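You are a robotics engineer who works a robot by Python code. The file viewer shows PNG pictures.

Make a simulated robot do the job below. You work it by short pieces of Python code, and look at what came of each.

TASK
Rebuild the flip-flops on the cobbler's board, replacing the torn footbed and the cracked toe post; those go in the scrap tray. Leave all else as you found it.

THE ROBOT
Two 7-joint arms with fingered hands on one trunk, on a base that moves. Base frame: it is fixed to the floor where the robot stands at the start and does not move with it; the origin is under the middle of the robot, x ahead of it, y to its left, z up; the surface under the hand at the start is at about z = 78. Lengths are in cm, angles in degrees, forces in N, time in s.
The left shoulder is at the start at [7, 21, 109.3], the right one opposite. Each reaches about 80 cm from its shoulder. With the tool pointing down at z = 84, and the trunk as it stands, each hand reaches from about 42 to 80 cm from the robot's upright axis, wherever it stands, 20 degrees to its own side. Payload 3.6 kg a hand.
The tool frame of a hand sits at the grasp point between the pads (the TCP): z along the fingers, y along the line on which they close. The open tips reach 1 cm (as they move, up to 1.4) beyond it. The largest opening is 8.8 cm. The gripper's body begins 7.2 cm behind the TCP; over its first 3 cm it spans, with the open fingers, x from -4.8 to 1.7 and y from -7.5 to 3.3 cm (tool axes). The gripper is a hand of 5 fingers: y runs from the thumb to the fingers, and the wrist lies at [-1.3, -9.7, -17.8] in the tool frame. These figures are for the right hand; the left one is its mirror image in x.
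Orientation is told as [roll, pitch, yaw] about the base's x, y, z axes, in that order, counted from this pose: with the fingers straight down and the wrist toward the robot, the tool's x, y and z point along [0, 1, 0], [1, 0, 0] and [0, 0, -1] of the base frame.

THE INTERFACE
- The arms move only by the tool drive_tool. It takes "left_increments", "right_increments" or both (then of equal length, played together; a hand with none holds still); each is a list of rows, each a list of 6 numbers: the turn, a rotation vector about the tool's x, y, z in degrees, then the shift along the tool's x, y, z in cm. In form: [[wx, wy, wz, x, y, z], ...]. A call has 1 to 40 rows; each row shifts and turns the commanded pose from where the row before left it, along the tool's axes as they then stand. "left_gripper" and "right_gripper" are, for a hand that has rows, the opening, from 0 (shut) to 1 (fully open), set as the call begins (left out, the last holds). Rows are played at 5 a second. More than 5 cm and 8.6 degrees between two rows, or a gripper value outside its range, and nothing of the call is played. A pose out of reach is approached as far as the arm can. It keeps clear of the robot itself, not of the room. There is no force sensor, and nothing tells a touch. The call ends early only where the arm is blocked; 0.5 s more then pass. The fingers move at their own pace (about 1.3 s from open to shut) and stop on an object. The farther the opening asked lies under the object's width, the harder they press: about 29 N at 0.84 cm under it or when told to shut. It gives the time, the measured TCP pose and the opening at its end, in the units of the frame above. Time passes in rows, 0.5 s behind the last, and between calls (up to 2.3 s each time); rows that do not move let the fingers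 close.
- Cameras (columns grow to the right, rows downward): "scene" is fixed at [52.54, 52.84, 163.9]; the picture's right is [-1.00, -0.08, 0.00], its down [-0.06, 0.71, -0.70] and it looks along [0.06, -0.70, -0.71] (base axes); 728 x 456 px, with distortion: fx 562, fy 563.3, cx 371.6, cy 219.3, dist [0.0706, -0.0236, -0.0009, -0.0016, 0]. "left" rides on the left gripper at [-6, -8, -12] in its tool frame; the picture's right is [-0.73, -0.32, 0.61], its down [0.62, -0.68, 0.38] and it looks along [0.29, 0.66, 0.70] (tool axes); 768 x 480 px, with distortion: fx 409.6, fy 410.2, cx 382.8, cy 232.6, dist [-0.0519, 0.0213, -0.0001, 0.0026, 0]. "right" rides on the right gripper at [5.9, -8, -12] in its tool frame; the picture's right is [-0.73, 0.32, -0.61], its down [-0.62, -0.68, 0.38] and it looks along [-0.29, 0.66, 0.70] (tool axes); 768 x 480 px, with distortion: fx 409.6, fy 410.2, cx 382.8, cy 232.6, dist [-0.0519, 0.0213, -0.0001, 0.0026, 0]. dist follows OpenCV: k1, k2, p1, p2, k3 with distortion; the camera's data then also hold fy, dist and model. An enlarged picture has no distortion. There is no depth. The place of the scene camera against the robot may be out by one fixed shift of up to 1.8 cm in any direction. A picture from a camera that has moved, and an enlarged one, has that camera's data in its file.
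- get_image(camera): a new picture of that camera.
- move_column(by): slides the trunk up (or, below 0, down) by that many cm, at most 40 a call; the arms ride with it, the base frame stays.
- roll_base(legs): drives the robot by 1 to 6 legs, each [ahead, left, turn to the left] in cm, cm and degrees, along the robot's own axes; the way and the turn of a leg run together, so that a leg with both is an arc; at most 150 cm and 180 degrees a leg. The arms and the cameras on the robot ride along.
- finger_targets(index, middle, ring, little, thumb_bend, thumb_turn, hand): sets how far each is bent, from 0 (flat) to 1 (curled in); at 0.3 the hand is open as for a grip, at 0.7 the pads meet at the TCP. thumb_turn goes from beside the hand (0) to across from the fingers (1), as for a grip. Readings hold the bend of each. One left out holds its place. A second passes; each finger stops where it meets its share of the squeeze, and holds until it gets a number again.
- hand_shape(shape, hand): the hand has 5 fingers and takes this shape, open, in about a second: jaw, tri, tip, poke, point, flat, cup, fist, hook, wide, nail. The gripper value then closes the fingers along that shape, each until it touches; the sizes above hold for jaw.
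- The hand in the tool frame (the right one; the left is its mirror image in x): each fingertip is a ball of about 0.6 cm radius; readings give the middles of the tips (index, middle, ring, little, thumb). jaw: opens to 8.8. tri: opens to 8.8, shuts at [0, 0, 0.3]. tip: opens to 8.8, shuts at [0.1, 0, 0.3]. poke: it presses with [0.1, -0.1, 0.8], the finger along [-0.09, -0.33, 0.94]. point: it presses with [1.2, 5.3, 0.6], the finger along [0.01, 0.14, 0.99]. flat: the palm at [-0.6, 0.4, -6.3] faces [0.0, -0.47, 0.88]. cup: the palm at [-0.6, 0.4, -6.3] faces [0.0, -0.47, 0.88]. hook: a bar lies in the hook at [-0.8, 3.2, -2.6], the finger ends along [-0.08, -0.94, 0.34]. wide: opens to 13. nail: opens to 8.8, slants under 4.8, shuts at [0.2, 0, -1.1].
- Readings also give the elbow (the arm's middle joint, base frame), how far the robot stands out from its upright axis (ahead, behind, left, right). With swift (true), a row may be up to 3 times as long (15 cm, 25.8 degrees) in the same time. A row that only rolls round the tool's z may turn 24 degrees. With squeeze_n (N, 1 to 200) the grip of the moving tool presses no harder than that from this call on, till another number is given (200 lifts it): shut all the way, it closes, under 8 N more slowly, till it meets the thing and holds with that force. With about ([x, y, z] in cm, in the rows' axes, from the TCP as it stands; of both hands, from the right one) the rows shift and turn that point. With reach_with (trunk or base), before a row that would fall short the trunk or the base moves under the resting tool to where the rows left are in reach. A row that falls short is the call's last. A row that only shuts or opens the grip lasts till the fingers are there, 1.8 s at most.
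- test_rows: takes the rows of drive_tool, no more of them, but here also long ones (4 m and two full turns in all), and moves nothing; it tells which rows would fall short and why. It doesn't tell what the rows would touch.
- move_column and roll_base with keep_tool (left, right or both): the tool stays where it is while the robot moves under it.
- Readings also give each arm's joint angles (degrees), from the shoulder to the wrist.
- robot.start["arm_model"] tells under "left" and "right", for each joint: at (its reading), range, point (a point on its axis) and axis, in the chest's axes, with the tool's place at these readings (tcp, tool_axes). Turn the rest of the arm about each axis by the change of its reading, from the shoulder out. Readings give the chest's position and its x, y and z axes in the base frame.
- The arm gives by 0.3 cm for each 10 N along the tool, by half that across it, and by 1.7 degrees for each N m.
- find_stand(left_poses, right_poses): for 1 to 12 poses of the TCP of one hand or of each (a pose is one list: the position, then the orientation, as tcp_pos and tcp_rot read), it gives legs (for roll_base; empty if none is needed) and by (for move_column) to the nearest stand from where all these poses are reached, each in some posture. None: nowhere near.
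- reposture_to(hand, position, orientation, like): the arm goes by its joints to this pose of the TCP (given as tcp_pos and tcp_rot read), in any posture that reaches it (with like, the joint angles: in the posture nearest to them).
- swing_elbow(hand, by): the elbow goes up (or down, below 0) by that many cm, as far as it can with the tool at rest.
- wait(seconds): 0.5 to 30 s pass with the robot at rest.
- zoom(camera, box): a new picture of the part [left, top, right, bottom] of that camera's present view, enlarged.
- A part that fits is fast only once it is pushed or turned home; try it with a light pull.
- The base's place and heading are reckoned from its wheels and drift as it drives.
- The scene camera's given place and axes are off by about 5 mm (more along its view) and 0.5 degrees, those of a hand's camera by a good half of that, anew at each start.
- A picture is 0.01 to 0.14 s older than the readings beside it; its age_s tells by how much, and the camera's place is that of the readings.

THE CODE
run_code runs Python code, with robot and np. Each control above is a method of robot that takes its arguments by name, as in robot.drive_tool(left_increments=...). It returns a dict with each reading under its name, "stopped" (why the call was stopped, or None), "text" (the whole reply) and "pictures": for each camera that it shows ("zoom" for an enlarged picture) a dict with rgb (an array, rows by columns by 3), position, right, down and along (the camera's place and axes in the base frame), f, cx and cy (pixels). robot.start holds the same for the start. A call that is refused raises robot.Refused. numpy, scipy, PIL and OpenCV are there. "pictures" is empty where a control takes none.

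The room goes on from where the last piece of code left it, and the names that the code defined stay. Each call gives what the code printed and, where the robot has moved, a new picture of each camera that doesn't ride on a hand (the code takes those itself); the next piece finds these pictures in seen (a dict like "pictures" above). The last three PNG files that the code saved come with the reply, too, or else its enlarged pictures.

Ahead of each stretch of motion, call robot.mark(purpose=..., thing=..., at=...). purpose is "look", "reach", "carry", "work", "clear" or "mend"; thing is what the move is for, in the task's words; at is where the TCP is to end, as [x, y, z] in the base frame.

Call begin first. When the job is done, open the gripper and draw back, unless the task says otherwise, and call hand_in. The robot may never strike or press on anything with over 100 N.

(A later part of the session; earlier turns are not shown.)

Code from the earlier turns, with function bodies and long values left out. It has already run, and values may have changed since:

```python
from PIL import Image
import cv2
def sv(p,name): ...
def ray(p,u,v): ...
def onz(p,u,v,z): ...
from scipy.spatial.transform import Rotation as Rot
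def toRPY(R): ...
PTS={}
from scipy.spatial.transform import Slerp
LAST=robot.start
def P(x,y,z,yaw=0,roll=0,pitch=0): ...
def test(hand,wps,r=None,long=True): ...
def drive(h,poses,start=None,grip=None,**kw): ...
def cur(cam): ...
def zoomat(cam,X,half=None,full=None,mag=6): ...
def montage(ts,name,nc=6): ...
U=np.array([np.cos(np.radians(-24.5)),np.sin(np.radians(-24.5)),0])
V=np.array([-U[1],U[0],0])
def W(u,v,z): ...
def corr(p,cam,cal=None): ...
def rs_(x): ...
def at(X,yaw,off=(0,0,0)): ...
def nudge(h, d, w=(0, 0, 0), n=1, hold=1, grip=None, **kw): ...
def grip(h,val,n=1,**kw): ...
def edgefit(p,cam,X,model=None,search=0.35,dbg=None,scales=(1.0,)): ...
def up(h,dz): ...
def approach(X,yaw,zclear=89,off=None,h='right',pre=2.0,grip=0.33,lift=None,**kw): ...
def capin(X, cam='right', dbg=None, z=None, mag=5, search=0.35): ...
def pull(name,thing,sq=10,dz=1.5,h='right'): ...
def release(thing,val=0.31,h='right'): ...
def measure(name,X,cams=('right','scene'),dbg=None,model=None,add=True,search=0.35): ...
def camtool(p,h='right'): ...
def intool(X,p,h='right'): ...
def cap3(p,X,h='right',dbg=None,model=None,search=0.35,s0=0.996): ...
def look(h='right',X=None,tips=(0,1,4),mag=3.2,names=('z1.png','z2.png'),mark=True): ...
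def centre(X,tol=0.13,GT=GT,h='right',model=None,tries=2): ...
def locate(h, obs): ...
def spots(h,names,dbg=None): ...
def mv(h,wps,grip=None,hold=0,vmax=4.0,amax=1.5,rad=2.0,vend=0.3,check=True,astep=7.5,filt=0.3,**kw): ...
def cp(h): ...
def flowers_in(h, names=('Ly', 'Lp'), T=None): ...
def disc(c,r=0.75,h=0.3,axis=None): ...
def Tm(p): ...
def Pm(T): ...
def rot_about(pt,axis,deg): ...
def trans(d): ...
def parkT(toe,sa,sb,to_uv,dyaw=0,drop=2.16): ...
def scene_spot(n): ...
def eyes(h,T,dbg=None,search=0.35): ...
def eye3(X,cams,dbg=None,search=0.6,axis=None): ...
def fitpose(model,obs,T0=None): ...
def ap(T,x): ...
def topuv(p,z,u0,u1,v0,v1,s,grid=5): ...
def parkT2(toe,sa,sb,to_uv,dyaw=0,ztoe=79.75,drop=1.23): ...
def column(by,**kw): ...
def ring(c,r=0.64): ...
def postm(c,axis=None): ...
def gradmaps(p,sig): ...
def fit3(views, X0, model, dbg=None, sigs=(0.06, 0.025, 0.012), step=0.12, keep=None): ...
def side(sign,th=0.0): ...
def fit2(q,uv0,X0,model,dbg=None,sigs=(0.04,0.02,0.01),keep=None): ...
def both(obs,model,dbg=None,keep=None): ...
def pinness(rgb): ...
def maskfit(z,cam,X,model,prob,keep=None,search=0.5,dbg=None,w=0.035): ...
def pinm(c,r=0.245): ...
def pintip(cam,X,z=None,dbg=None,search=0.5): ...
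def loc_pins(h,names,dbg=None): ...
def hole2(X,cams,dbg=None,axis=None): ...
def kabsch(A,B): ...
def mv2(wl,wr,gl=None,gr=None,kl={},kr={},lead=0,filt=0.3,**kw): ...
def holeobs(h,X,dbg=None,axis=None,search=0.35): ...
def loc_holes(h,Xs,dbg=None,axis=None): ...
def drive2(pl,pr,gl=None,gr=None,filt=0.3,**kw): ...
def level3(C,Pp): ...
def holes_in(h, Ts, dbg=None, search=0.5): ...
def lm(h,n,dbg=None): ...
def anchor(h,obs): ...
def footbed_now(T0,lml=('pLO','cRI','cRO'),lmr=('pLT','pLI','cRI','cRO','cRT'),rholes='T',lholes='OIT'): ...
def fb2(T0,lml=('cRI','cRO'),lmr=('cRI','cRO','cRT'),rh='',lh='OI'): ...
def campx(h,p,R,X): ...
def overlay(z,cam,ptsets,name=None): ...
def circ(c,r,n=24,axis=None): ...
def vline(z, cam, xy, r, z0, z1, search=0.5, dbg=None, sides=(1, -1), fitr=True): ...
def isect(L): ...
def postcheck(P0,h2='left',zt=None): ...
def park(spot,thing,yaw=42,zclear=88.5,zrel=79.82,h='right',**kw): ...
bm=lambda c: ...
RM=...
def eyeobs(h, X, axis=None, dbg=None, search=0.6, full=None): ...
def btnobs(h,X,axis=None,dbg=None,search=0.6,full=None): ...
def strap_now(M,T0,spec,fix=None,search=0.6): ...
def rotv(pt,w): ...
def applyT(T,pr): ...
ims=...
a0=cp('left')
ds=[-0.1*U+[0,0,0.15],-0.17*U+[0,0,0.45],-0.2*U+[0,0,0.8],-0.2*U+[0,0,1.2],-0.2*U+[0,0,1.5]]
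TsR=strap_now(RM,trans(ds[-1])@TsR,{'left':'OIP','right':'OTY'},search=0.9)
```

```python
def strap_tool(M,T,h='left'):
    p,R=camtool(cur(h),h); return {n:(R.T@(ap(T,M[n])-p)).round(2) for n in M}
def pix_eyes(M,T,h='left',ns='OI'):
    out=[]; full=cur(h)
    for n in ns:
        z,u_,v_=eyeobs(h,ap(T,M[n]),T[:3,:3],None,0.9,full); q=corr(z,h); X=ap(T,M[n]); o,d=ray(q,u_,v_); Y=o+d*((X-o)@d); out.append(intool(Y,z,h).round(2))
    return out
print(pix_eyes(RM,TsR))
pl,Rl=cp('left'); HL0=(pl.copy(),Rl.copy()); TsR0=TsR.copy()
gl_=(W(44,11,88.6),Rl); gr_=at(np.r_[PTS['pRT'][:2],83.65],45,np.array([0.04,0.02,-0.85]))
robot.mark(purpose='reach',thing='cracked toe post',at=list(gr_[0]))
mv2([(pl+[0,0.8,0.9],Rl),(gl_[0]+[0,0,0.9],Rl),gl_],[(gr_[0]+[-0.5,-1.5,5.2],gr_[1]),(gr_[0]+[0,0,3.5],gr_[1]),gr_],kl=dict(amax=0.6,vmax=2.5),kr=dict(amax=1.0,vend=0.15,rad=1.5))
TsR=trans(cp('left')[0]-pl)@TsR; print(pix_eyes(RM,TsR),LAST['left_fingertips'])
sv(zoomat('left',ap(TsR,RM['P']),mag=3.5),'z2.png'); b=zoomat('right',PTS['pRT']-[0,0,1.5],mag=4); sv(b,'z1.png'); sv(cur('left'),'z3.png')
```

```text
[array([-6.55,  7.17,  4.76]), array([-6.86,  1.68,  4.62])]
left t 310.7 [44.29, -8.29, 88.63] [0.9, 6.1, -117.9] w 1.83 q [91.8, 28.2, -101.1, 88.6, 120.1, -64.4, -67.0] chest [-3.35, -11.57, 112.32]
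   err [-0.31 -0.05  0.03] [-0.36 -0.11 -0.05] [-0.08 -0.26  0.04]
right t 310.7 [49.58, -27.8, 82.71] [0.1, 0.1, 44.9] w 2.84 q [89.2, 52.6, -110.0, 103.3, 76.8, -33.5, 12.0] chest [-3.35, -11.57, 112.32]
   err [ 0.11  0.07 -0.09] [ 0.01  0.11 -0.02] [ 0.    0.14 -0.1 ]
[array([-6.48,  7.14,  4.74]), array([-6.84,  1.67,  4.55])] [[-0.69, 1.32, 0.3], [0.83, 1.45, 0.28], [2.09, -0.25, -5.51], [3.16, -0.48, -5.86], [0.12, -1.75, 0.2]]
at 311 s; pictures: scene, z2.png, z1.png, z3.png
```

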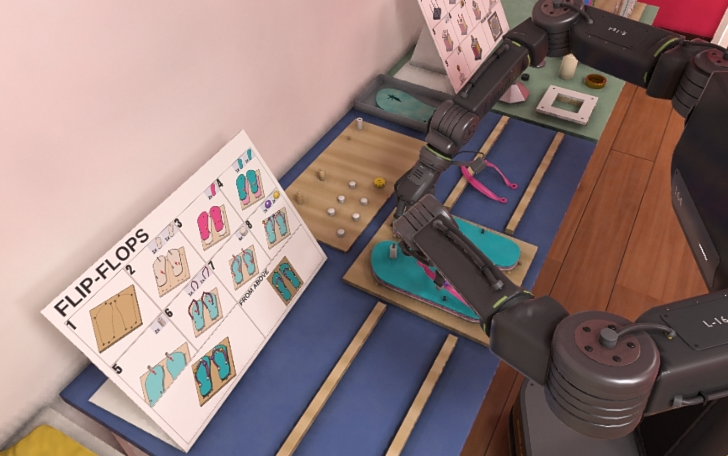

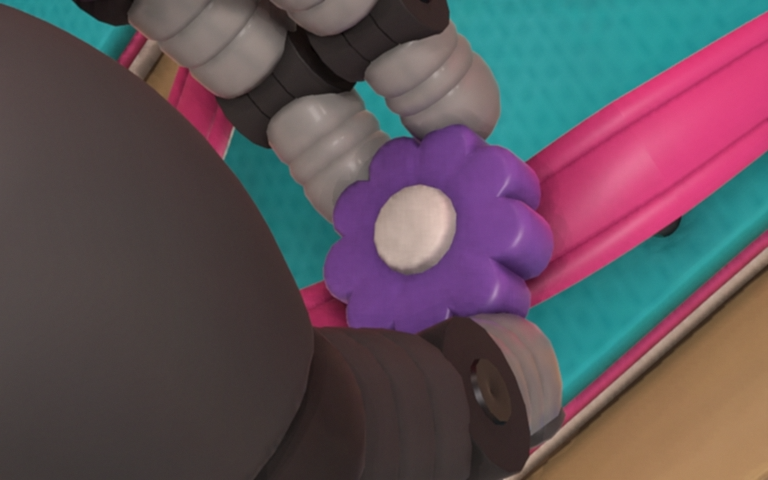

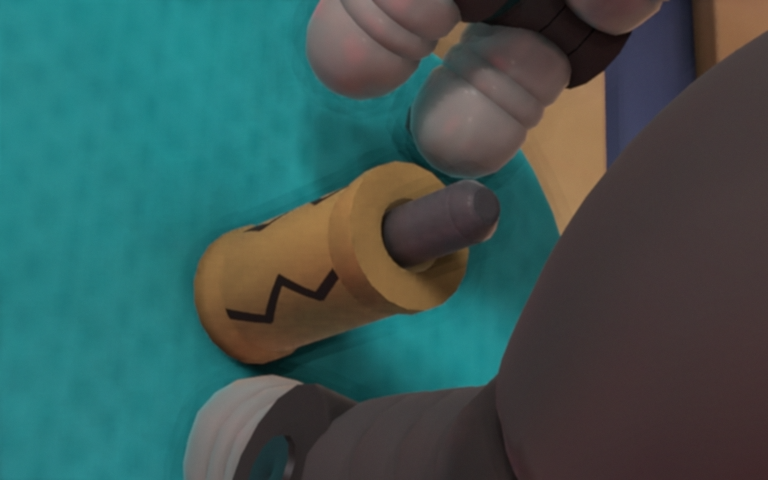

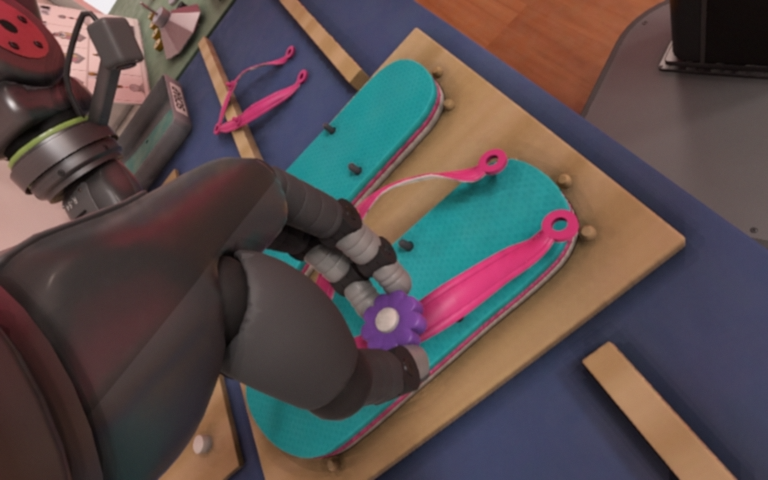

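```python
d=[]; e=edgefit(b,'right',np.r_[PTS['pRT'][:2],83.65],model=lambda c:ring(c,0.64),dbg=d); X=onz(corr(b,'right'),e[0],e[1],83.65); print(e,X,intool(X,b,'right'))
s=zoomat('scene',W(75,-42,79),mag=4); Image.fromarray(topuv(corr(s,'scene'),78.8,58,93,-55,-22,20)).save('z1.png'); sv(s,'z2.png')
for (u_,v_,yw) in [(65,-42,20),(65,-42,0),(70,-41,0),(78,-41,-15)]:
    print(u_,v_,yw); test('right',[(W(56.5,-4.8,88),cp('right')[1]),(W(u_,v_,86),P(0,0,0,yw)[1]),(W(u_,v_,80.6),P(0,0,0,yw)[1]),(W(u_,v_,86),P(0,0,0,yw)[1]),(PTS['post']+[0,0,4],P(0,0,0,-22)[1]),(PTS['post']-[0,0,0.85],P(0,0,0,-22)[1])],LAST,True)
```

```text
(np.float64(410.04278448195765), np.float64(234.15885015724797), np.float64(1.0296910688609207), np.float64(0.6052761068694186)) [ 49.34 -27.88  83.65] [ 0.02 -0.18 -0.87]
65 -42 20
65 -42 0
70 -41 0
78 -41 -15
at 311 s; pictures: scene, z1.png, z2.png
```

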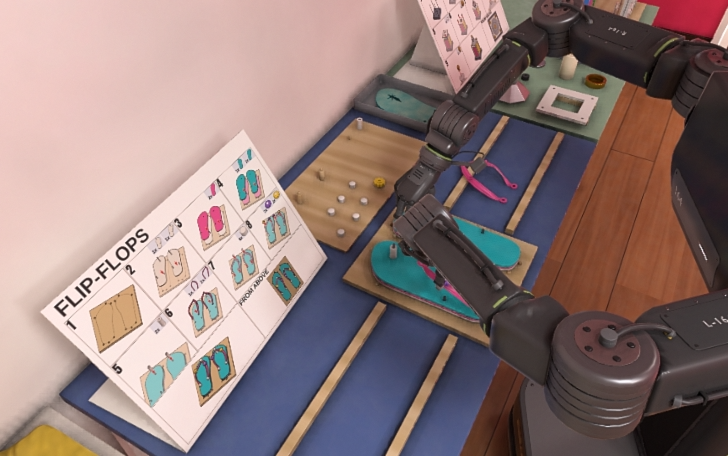

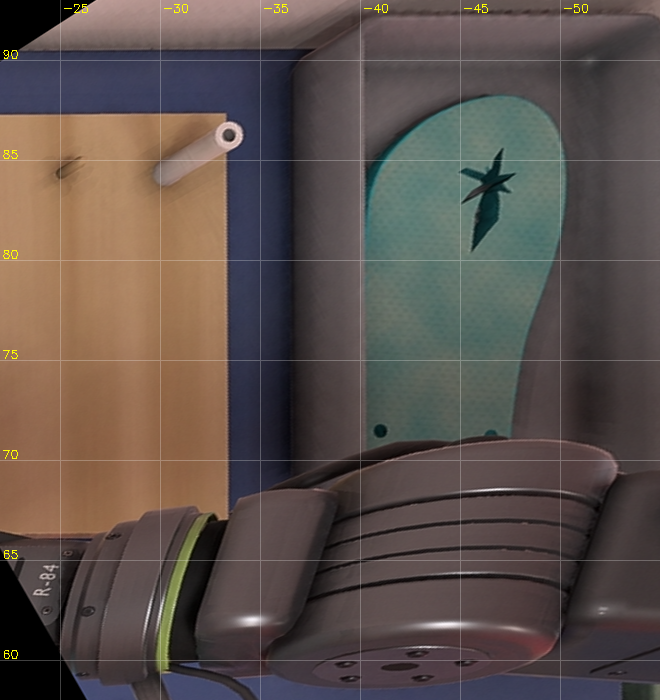

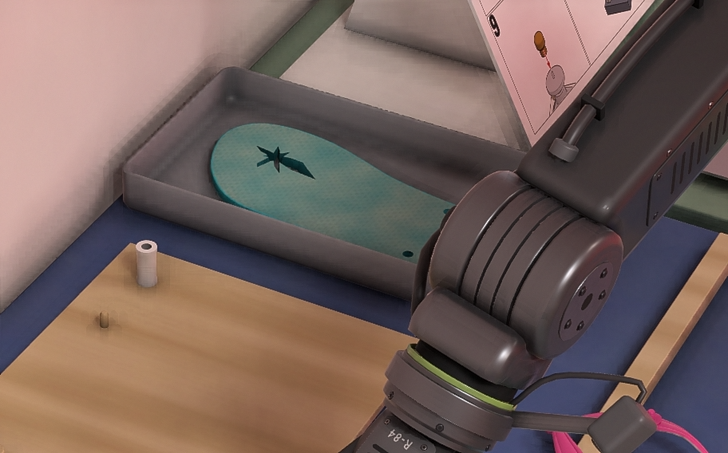

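```python
p,R=cp('right'); robot.mark(purpose='work',thing='cracked toe post',at=list(p+[0,0,4.4]))
nudge('right',R@np.array([0,-0.1,0]),n=1,hold=0,grip=0,squeeze_n=8); print(LAST['right_fingertips'],LAST['right_grip_width'])
if LAST['right_grip_width']>0.9: grip('right',0,n=1,squeeze_n=8)
p,R=cp('right'); mv('right',[(p+[0,0,4.4],R)],vmax=1.0,amax=0.35,vend=0.3,filt=0)
sv(zoomat('right',PTS['pRT']+[0,0,0.5],mag=3),'z1.png'); print(pix_eyes(RM,TsR))
```

```text
right t 311.5 [49.66, -28.01, 82.75] [0.1, 0.1, 44.9] w 1.21 q [89.2, 52.8, -110.0, 103.3, 77.2, -33.4, 11.5] chest [-3.36, -11.57, 112.32]
   err [ 0.25 -0.09 -0.03] [ 0.    0.14 -0.1 ]
[[0.66, 1.33, 0.35], [-0.75, 1.09, 0.27], [-2.08, -0.61, -4.64], [-3.08, -0.73, -5.29], [-0.05, -1.16, 0.27]] 1.21
right t 312.4 [49.56, -28.1, 82.9] [0.1, 0.1, 44.9] w 0.44 q [89.2, 52.9, -110.0, 103.3, 77.2, -33.5, 11.4] chest [-3.37, -11.64, 112.14]
   err [ 0.15 -0.18  0.12] [ 0.    0.14 -0.1 ]
   tips [[0.72, 0.99, 0.34], [-0.83, 0.71, 0.32], [-2.1, -0.52, -5.01], [-2.95, -0.75, -5.4], [0.08, -0.81, 0.26]]
right t 314.4 [49.54, -27.99, 87.3] [0.1, 0.1, 44.9] w 0.42 q [94.3, 54.4, -108.7, 105.9, 81.8, -38.1, 10.2] chest [-3.36, -11.61, 112.44]
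   err [ 0.13 -0.07  0.12] [ 0.    0.14 -0.1 ]
[array([-6.41,  7.16,  4.73]), array([-6.79,  1.65,  4.58])]
at 314 s; pictures: scene, z1.png
```

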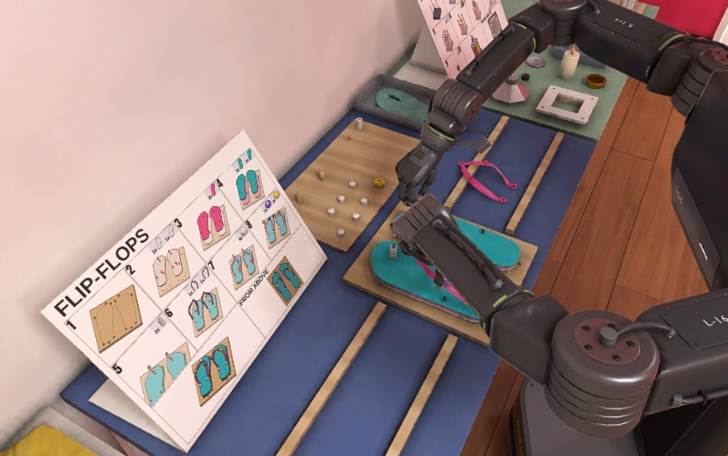

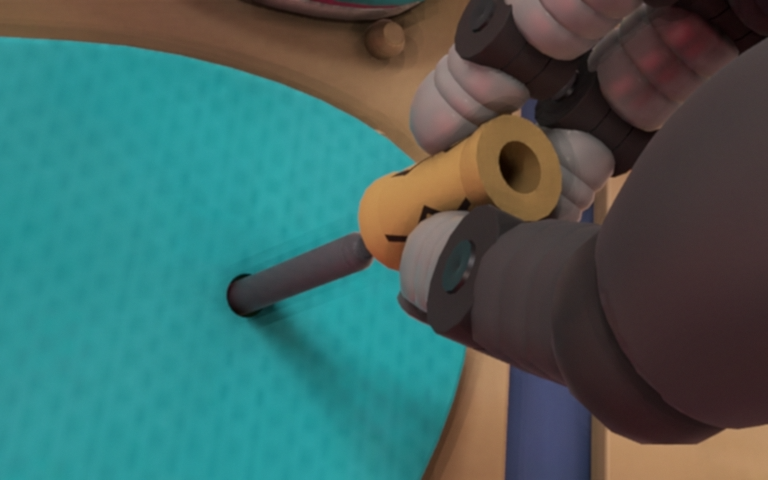

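```python
p,R=cp('right'); Rt=P(0,0,0,-12)[1]; g=W(77,-43.3,81.1)
robot.mark(purpose='carry',thing='cracked toe post',at=list(g))
mv('right',[(W(60,-11,88.3),P(0,0,0,35)[1]),(W(76,-41.5,87),Rt),(W(77,-43.3,84.5),Rt),(g,Rt)],rad=2.5,amax=1.4,vend=0.15,vmax=4.5)
p,R=cp('right'); sv(zoomat('right',p,mag=2.5),'z1.png'); sv(zoomat('scene',p,mag=5),'z2.png'); print(pix_eyes(RM,TsR))
```

```text
right t 318.3 [52.26, -71.27, 80.92] [0.3, 0.1, -11.8] w 0.45 q [78.7, 68.2, -103.5, 52.9, 107.9, -31.6, -9.4] chest [-3.39, -11.58, 112.61]
   err [ 0.15  0.06 -0.18] [0.31 0.04 0.2 ]
   cam err [ 0.13 -0.13 -0.21]
[array([-6.34,  7.25,  4.76]), array([-6.78,  1.74,  4.64])]
at 318 s; pictures: scene, z1.png, z2.png
```

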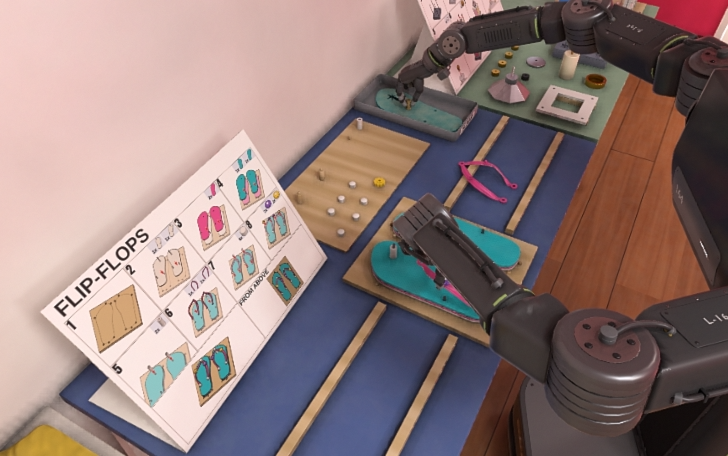

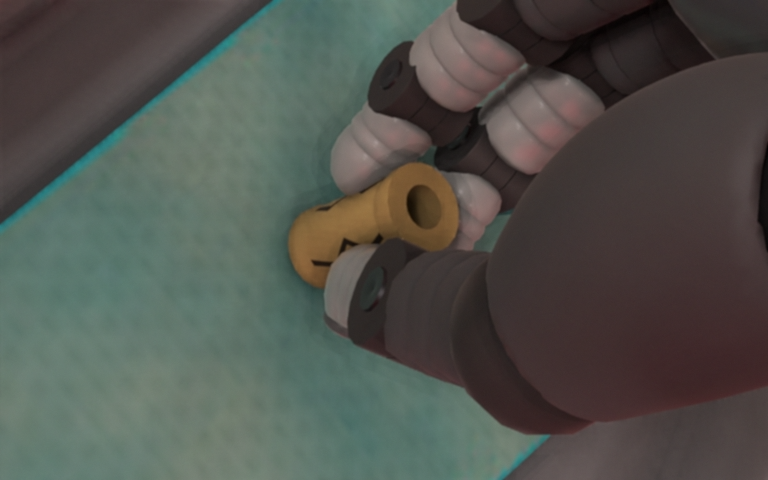

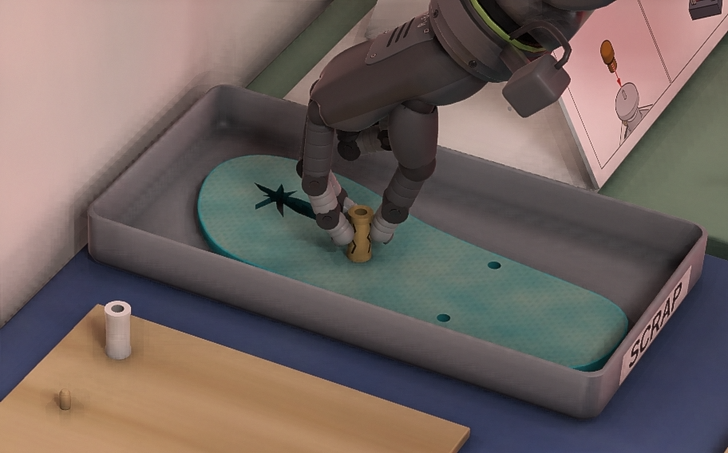

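```python
release('cracked toe post',0.33)
p,R=cp('right'); g=at(PTS['post'],-20,np.array([0.04,0.02,-0.85]))
robot.mark(purpose='reach',thing='spare toe post',at=list(g[0]))
mv('right',[(p+[0,0,4.0],R),(g[0]+[0,0,4.4],g[1]),(g[0]+[0,0,0.1],g[1])],rad=1.6,amax=1.3,vend=0.15)
b=zoomat('right',PTS['post']-[0,0,1],mag=4); d=[]; e=edgefit(b,'right',PTS['post'],model=lambda c:ring(c,0.62),dbg=d,search=0.5); X=onz(corr(b,'right'),e[0],e[1],81.45); print(e,X,intool(X,b,'right'))
sv(b,'z1.png'); sv(zoomat('scene',W(80,-37,80),mag=5),'z2.png'); Image.fromarray(d[0]).save('z3.png'); print(pix_eyes(RM,TsR))
```

```text
right t 319.9 [52.26, -71.26, 80.93] [0.3, 0.1, -11.8] w 2.82 q [78.7, 68.2, -103.5, 52.9, 107.9, -31.7, -9.4] chest [-3.39, -11.58, 112.61]
   err [ 0.11  0.08 -0.11] [0.22 0.   0.14]
   tips [[0.66, 1.98, 0.29], [-0.69, 2.02, 0.37], [-2.1, -0.57, -4.65], [-3.09, -0.65, -5.3], [-0.06, -2.03, 0.26]]
right t 322.8 [64.22, -62.31, 80.81] [0.2, 0.1, -19.8] w 2.83 q [79.3, 40.4, -105.9, 27.0, 101.9, -35.6, 8.3] chest [-3.3, -11.57, 112.23]
   err [0.05 0.11 0.08] [0.22 0.03 0.2 ]
   cam err [ 0.02  0.2  -0.05]
(np.float64(444.08709332945267), np.float64(228.76100232997265), np.float64(1.044866775614462), np.float64(0.6355649122576643)) [ 64.08 -62.33  81.45] [-0.14 -0.07 -0.77]
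[array([-6.33,  7.25,  4.77]), array([-6.78,  1.74,  4.65])]
at 323 s; pictures: scene, z1.png, z2.png, z3.png
```

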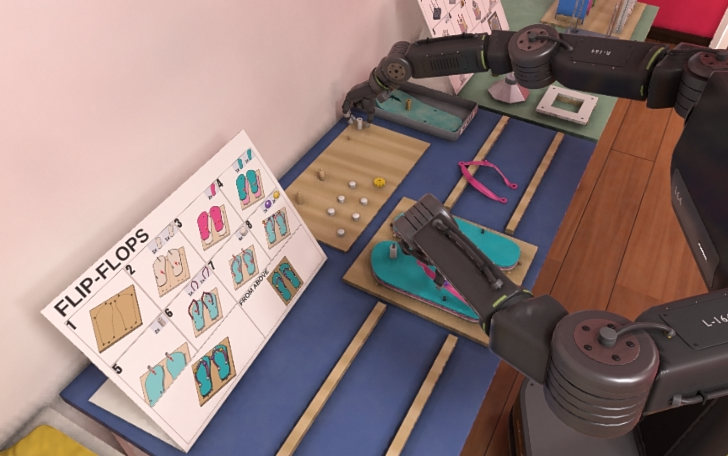

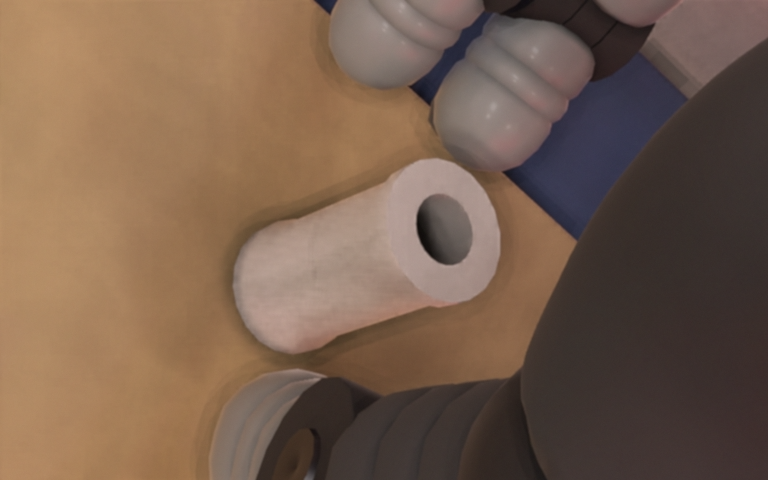

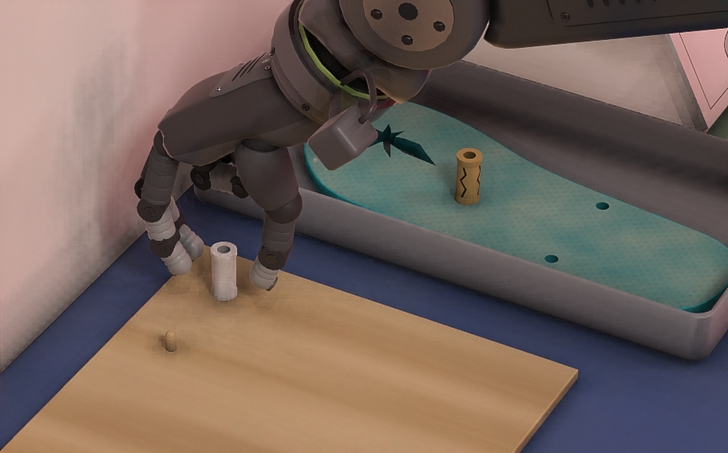

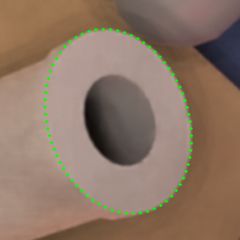

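```python
R=cp('right')[1]; nudge('right',R@np.array([-0.16,-0.06,0.08]),n=1,hold=0)
grip('right',0,n=1,squeeze_n=8)
if LAST['right_grip_width']>0.9: grip('right',0,n=1,squeeze_n=8)
p,R=cp('right'); g=at(np.r_[PTS['pRT'][:2],84.69+0.55],45,np.array([0.04,0.02,1.8]))
robot.mark(purpose='carry',thing='spare toe post',at=list(np.r_[g[0][:2],82.7]))
nudge('right',[0,0,1.6],n=3,hold=0)
p,R=cp('right'); b=zoomat('right',p,mag=4); sv(b,'z1.png'); print(LAST['right_fingertips'])
```

```text
right t 323.3 [64.11, -62.47, 80.75] [0.2, 0.2, -19.8] w 2.83 q [79.0, 40.4, -105.5, 26.4, 102.2, -35.7, 7.4] chest [-3.3, -11.58, 112.23]
   err [0.04 0.03 0.1 ] [0.21 0.09 0.15]
right t 325.0 [64.1, -62.49, 80.76] [0.2, 0.1, -19.8] w 0.45 q [79.0, 40.3, -105.5, 26.4, 102.3, -35.7, 7.4] chest [-3.32, -11.58, 112.23]
   err [0.03 0.01 0.11] [ 0.17 -0.01  0.15]
   tips [[0.77, 0.96, 0.29], [-0.89, 0.86, 0.41], [-2.16, -0.59, -4.91], [-3.04, -0.71, -5.37], [-0.01, -0.75, 0.3]]
right t 326.2 [63.95, -62.6, 82.31] [0.2, 0.1, -19.8] w 0.29 q [81.8, 42.8, -106.7, 31.0, 99.6, -36.8, 10.8] chest [-3.3, -11.58, 112.23]
   err [-0.12 -0.1   0.06] [ 0.17 -0.01  0.15]
[[0.67, 0.93, 0.25], [-0.73, 0.85, 0.35], [-2.08, -0.36, -5.55], [-3.11, -0.49, -5.94], [-0.01, -0.75, 0.3]]
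at 326 s; pictures: scene, z1.png
```

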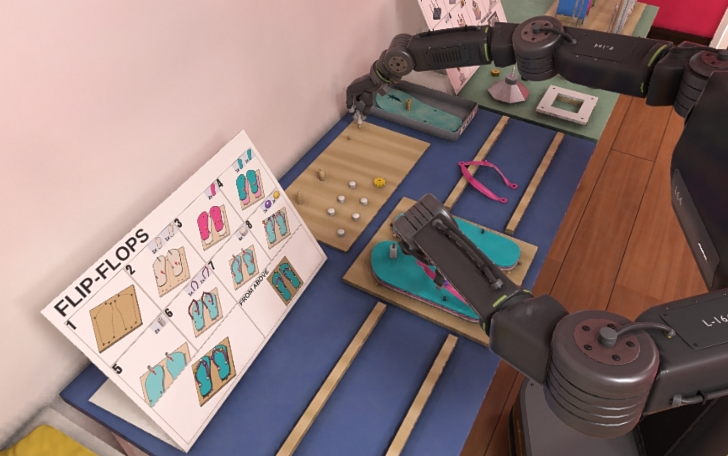

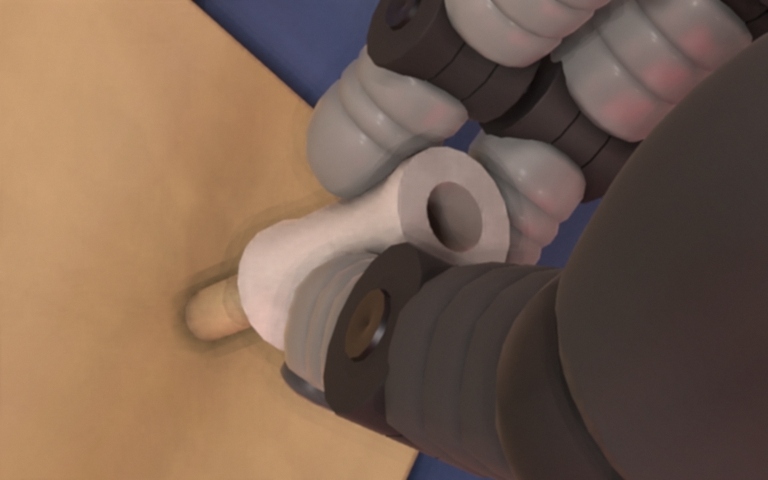

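```python
p,R=cp('right'); pl,Rl=cp('left')
mv2([(pl+[-2.8,3.2,0],Rl)],[(p+[-0.5,1.0,4.0],R),(W(60,-8.5,89.3),P(0,0,0,38)[1]),(g[0]+[0,0,1.5],g[1]),g],kl=dict(amax=0.5),kr=dict(amax=1.3,vend=0.15,rad=1.5,vmax=4.5))
TsR=trans(cp('left')[0]-pl)@TsR; print(pix_eyes(RM,TsR))
a,b,pin=postcheck(PTS['pRT'],h2='scene')
```

```text
left t 330.2 [41.77, -5.1, 88.8] [0.8, 6.0, -117.8] w 2.04 q [93.3, 35.6, -102.9, 97.9, 119.1, -62.6, -65.8] chest [-3.28, -11.55, 112.21]
   err [ 0.07 -0.04  0.2 ] [-0.05 -0.18  0.1 ] [-0.12 -0.12  0.15]
right t 330.2 [49.76, -28.01, 87.26] [0.0, -0.1, 44.9] w 0.25 q [99.4, 52.9, -115.5, 105.6, 83.5, -34.4, 11.2] chest [-3.28, -11.55, 112.21]
   err [ 0.29 -0.14  0.22] [ 0.2  -0.05  0.01] [ 0.07 -0.07 -0.1 ]
[array([-6.38,  7.02,  4.97]), array([-6.74,  1.6 ,  4.72])]
[ 49.46 -27.94] [ 1.   -0.03  0.  ] [-0.11  0.99  0.  ]
at 330 s; pictures: scene, z1.png, z2.png
```

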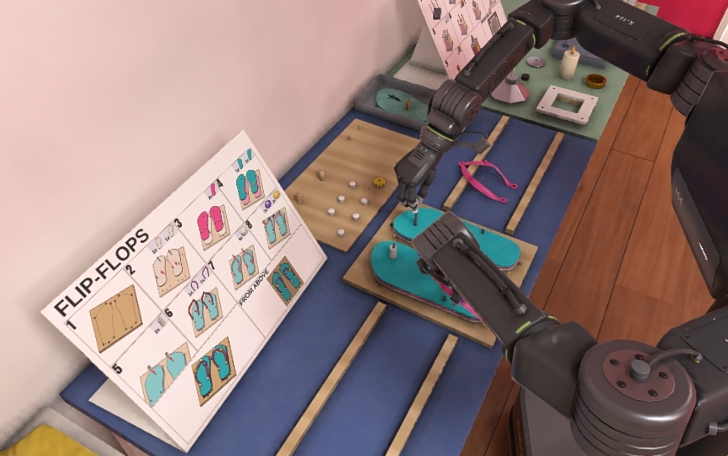

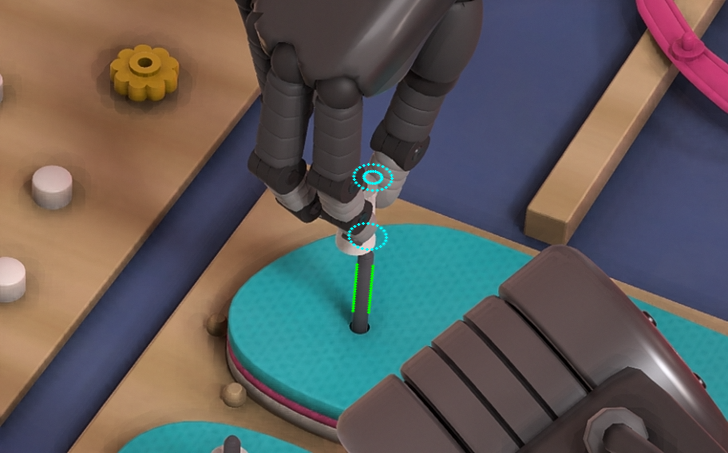

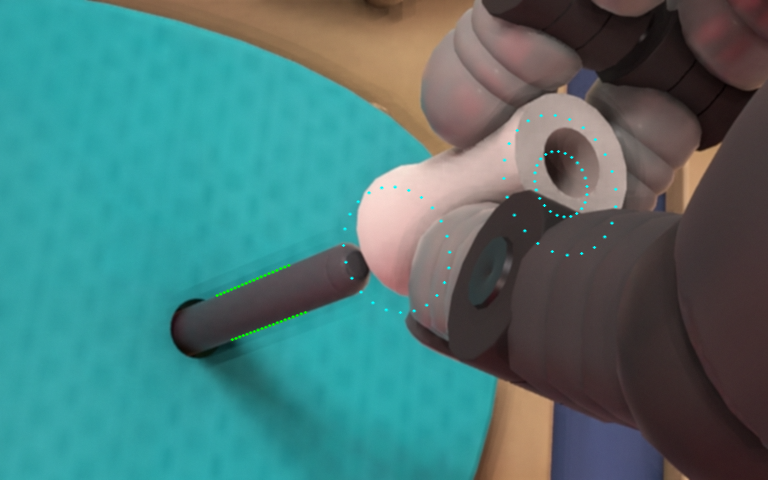

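```python
nudge('right',[-0.42,-0.2,-0.2],n=2,hold=0)
a,b,pin=postcheck(PTS['pRT'],h2='scene'); im=np.array(Image.open('z1.png'))[150:340,280:450]; Image.fromarray(cv2.resize(im,None,fx=4,fy=4,interpolation=cv2.INTER_CUBIC)).save('z1.png')
```

```text
right t 331.0 [49.11, -28.21, 86.93] [-0.1, -0.1, 44.9] w 0.26 q [99.2, 53.7, -115.8, 106.7, 82.2, -34.1, 12.0] chest [-3.29, -11.55, 112.21]
   err [-0.01 -0.11  0.06] [-0.   -0.14 -0.1 ]
[ 49.46 -27.91] [ 1.   -0.03  0.  ] [-0.13  0.99  0.  ]
at 331 s; pictures: scene, z2.png, z1.png
```

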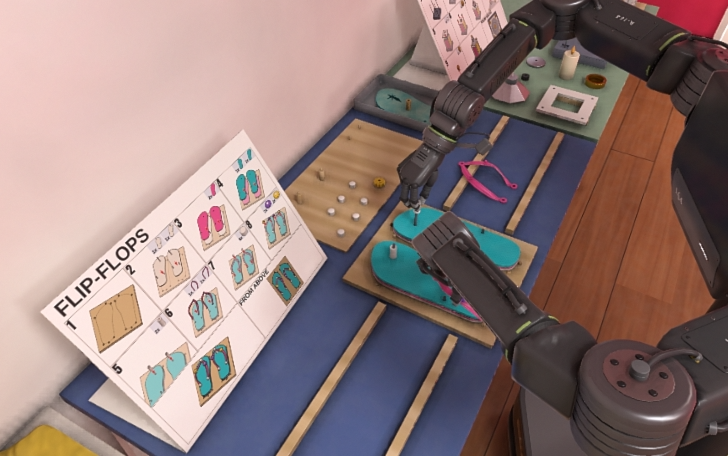

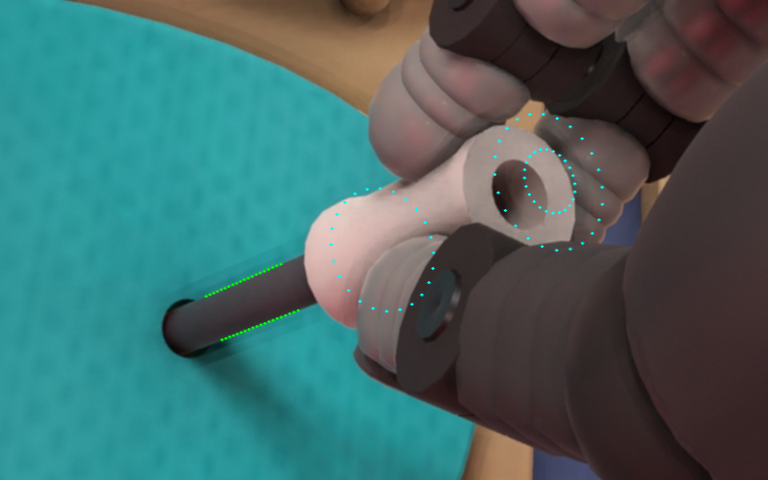

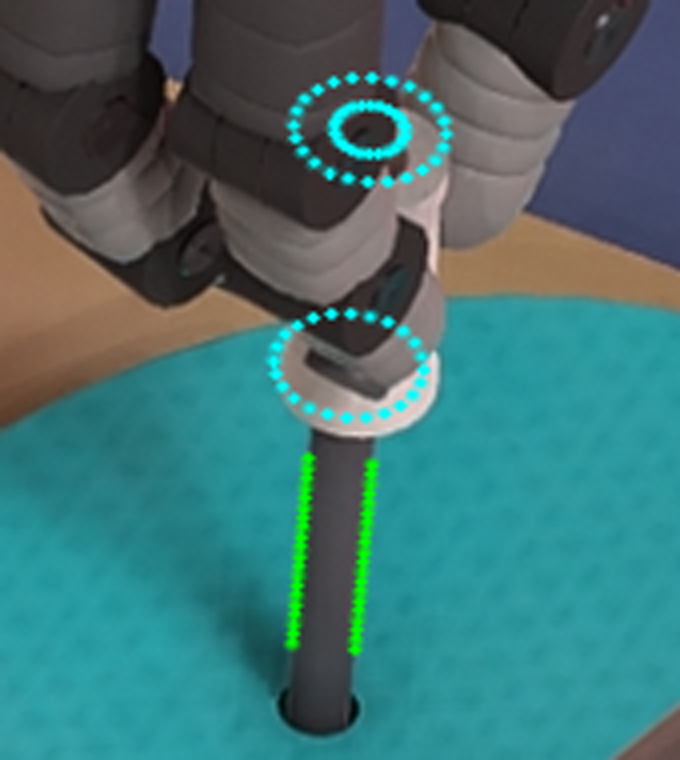

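```python
a0=cp('right'); ds=[[0.1,0.04,-0.1],[0.1,0.04,-0.35],[0.1,0.04,-0.65],[0.1,0.04,-1.0],[0.1,0.04,-1.25]]
drive('right',[(a0[0]+np.array(d),a0[1]) for d in ds],start=a0)
a,b,pin=postcheck(PTS['pRT'],h2='scene'); im=np.array(Image.open('z1.png'))[150:340,280:450]; Image.fromarray(cv2.resize(im,None,fx=4,fy=4,interpolation=cv2.INTER_CUBIC)).save('z1.png')
```

```text
right t 332.5 [49.27, -28.05, 85.73] [-0.1, -0.1, 44.9] w 0.34 q [97.6, 53.2, -116.0, 105.9, 80.7, -32.9, 12.6] chest [-3.28, -11.54, 112.21]
   err [0.05 0.01 0.11] [-0.   -0.14 -0.1 ]
[ 49.46 -27.96] [ 1.   -0.03  0.  ] [-0.12  0.99  0.  ]
at 333 s; pictures: scene, z2.png, z1.png
```

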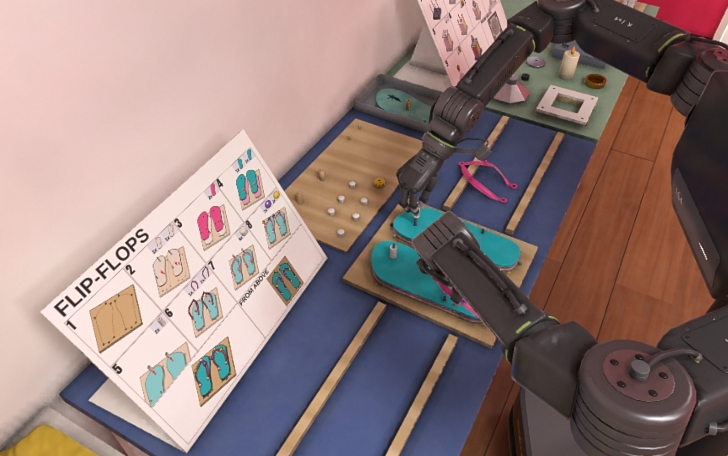

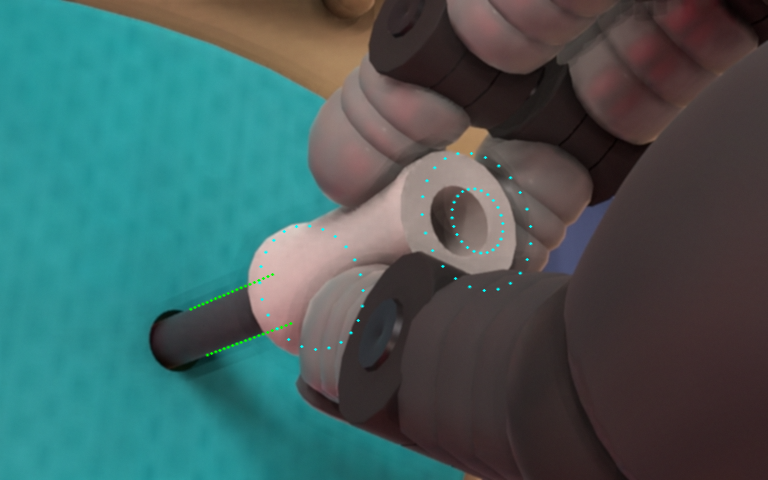

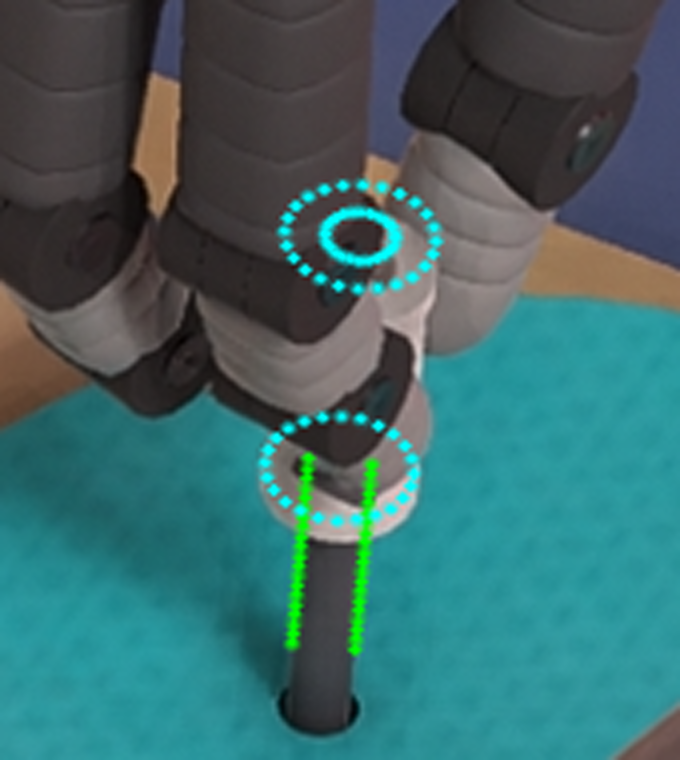

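```python
p,R=cp('right'); mv('right',[(p+[0,0,-2.7],R)],vmax=0.8,amax=0.4,vend=0.15,filt=0)
sv(zoomat('right',PTS['pRT']-[0,0,1.5],mag=4),'z2.png')
release('spare toe post',0.33)
sv(zoomat('right',PTS['pRT']-[0,0,1.5],mag=4),'z1.png'); print(pix_eyes(RM,TsR))
TsR=strap_now(RM,TsR,{'left':'OIP'}); sv(cur('left'),'z3.png')
```

```text
right t 334.1 [49.25, -28.19, 82.91] [-0.1, -0.2, 44.9] w 0.43 q [94.2, 51.9, -117.4, 104.0, 77.1, -29.4, 14.2] chest [-3.41, -11.5, 112.53]
   err [ 0.03 -0.13 -0.01] [ 0.07 -0.21 -0.1 ]
right t 335.9 [49.37, -28.07, 82.69] [-0.1, -0.1, 44.9] w 2.94 q [94.1, 51.9, -117.4, 104.0, 77.0, -29.3, 14.2] chest [-3.41, -11.5, 112.52]
   err [ 0.15 -0.01 -0.23] [-0.   -0.14 -0.1 ]
   tips [[0.75, 2.03, 0.39], [-0.73, 2.1, 0.3], [-2.11, -0.64, -4.69], [-3.1, -0.66, -5.29], [-0.01, -2.09, 0.23]]
[array([-6.03,  7.03,  4.97]), array([-6.64,  1.7 ,  4.68])]
   fit res [0. 0. 0.] rot [  4.3  -14.93   2.88]
    rot uvz 10.102146385797369 -11.807878310278673 2.8844132640538573
    T [-11.29  15.68   4.62]
    O [-10.14  15.84   1.27]
    I [-10.52  15.75   2.21]
    Y [-11.18  15.34   2.88]
    P [-11.61  15.22   3.89]
at 336 s; pictures: scene, z2.png, z1.png, z3.png
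```

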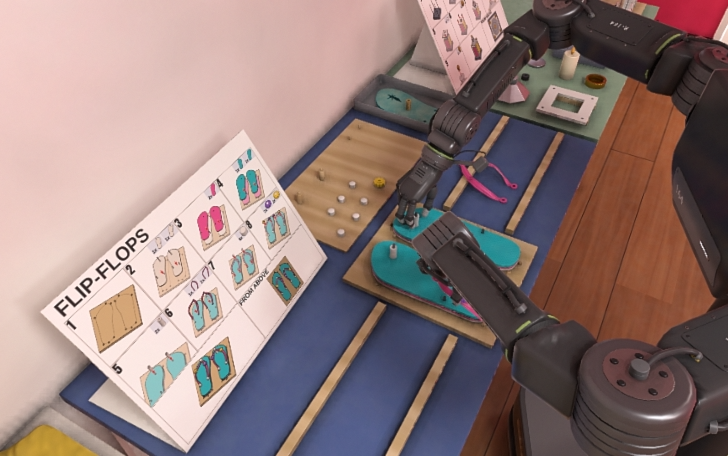

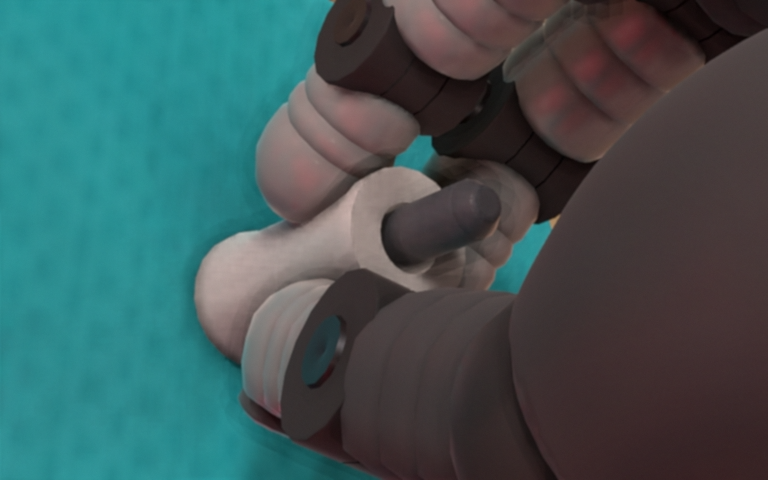

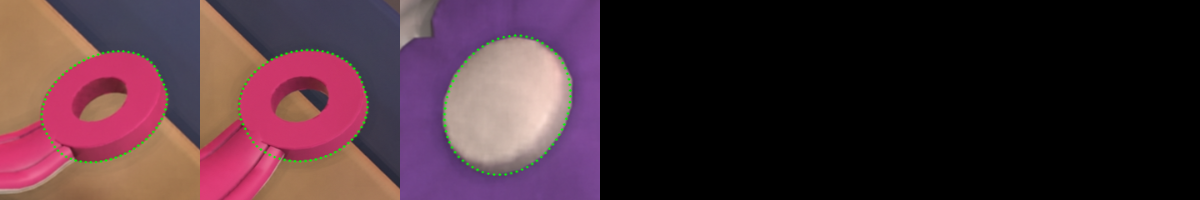

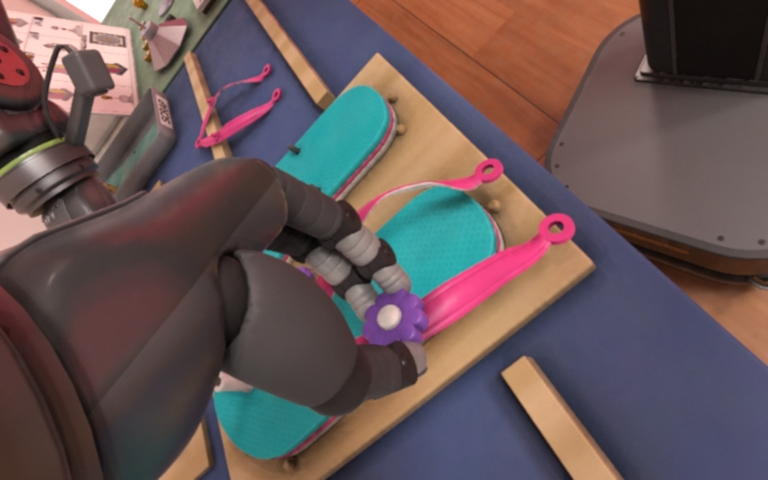

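```python
pl,Rl=cp('left'); pr,Rr=cp('right')
Tdes=trans([0,0,2.0])@rotv(RM['P'],1.0*V-0.5*U); Tmove=Tdes@np.linalg.inv(TsR); gl_=applyT(Tmove,(pl,Rl)); print(gl_[0],toRPY(gl_[1]))
gr_=(W(54,-17,90),P(0,0,0,45)[1]); sl=Slerp([0,1],Rot.from_matrix([Rl,gl_[1]]))
robot.mark(purpose='carry',thing='strap',at=list(gl_[0]-[0,0,2]))
mv2([(pl+[0.3,-1.5,1.0],sl(0.15).as_matrix()),(gl_[0]+[0,0.8,1.3],gl_[1]),gl_],[(pr+[0,0,5.5],Rr),gr_],kl=dict(amax=0.6,vmax=2.5,rad=1.2),kr=dict(amax=1.0,rad=1.5))
def anch(h,names):
    d=[]; return anchor(h,[lm(h,n,d) for n in names])[0]
TsR=strap_now(RM,Tdes,{'left':'OIP','right':'OITY'},search=0.9)
sv(cur('left'),'z2.png'); sv(cur('right'),'z3.png')
```

```text
[ 45.77 -23.81  86.74] [ -11.18   -5.68 -120.87]
left t 339.9 [45.74, -23.82, 86.73] [-11.2, -5.5, -121.0] w 1.7 q [87.0, -11.5, -113.7, 33.3, 152.7, -79.7, -85.1] chest [-3.47, -11.74, 112.52]
   err [-0.03 -0.01 -0.01] [ 0.07 -0.27 -0.06] [ 0.16 -0.07 -0.13]
right t 339.9 [41.94, -38.06, 89.87] [-0.1, -0.1, 44.9] w 2.94 q [105.5, 78.3, -116.1, 119.4, 90.8, -41.8, -5.9] chest [-3.47, -11.74, 112.52]
   err [-0.15 -0.2  -0.13] [-0.09 -0.01 -0.23] [-0.   -0.14 -0.1 ]
   fit res [0.2  0.23 0.16 0.08 0.09 0.17 0.16] rot [-1.43 -1.09  1.43]
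    rot uvz -0.8507692482801069 -1.5834419748512414 1.42638476483078
    T [0.   0.08 1.96]
    O [ 0.21 -0.27  1.69]
    I [ 0.07 -0.27  1.61]
    Y [ 0.08 -0.01  1.91]
    P [-0.09 -0.02  1.79]
at 340 s; pictures: scene, z1.png, z2.png, z3.png
```

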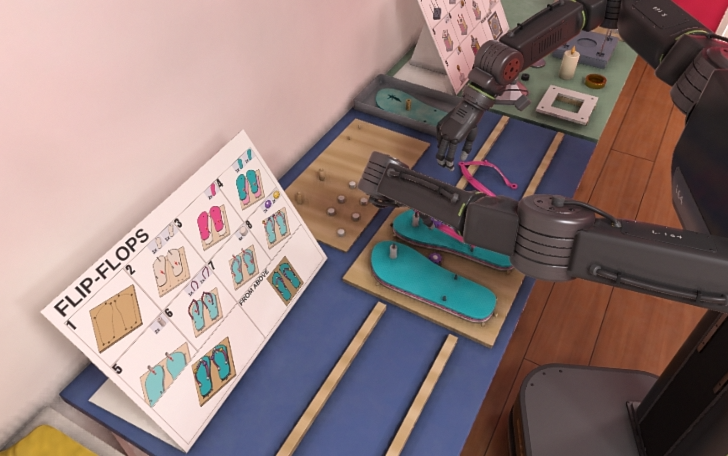

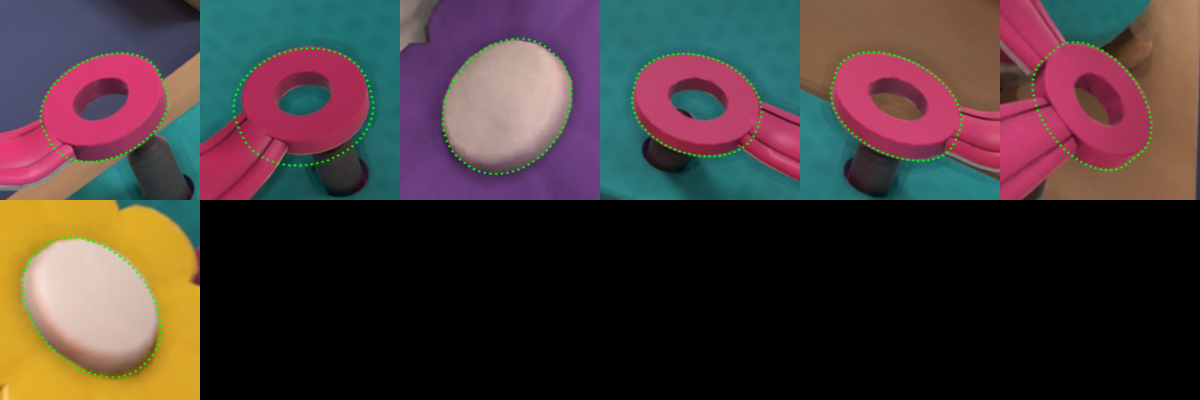

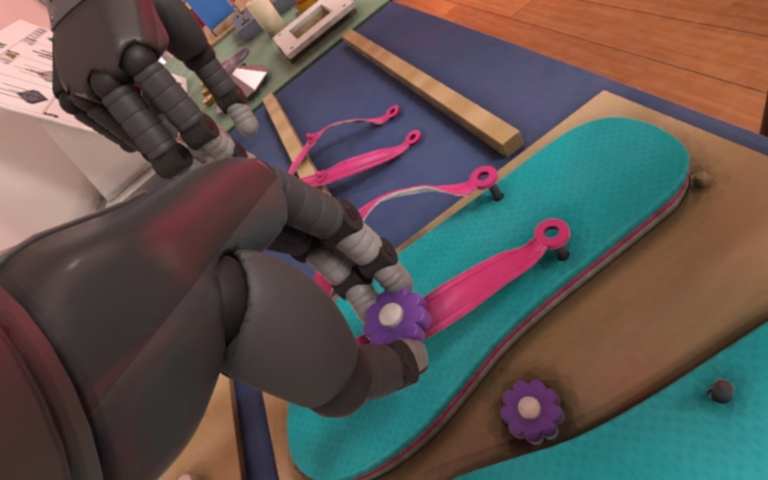

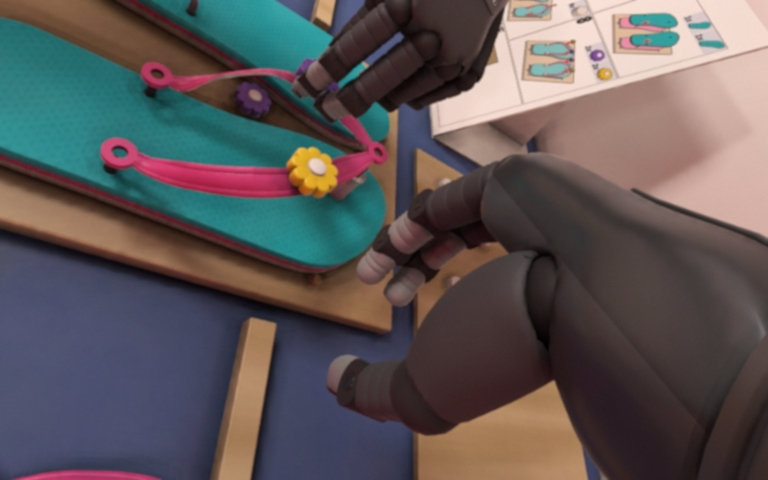

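```python
def baseobs(h,n,dbg=None):
    X=np.r_[PTS[n][:2],81.0]; z=zoomat(h,X+[0,0,0.7]); q=corr(z,h)
    def mdl(c):
        t=np.linspace(0,2*np.pi,32,endpoint=False); rg=np.c_[np.cos(t),np.sin(t),0*t]
        return np.vstack([rg*0.30,rg*0.265+[0,0,0.5]])+c
    d=[]; u_,v_,s=maskfit(z,h,X,mdl,pinness,side(-1,-0.2),0.5,d)
    if dbg is not None: dbg.append(cv2.resize(d[0],(200,200)))
    return (z,u_,v_,X)
ims=[]
for h,ns in (('left',('pRO','pRI')),('right',('pRO','pRI','pRT')),('scene',('pRT',))):
    for n in ns:
        X=PTS[n]; z=zoomat(h,X); ims.append(overlay(z,h,[circ(np.r_[X[:2],81.0 if n!='pRT' else 83.65],0.325 if n!='pRT' else .62),X[None],circ(ap(TsR,RM[n[-1]]),0.4)])[40:440,184:584])
montage(ims,'z1.png',3)
```

```text
at 340 s; pictures: z1.png
```

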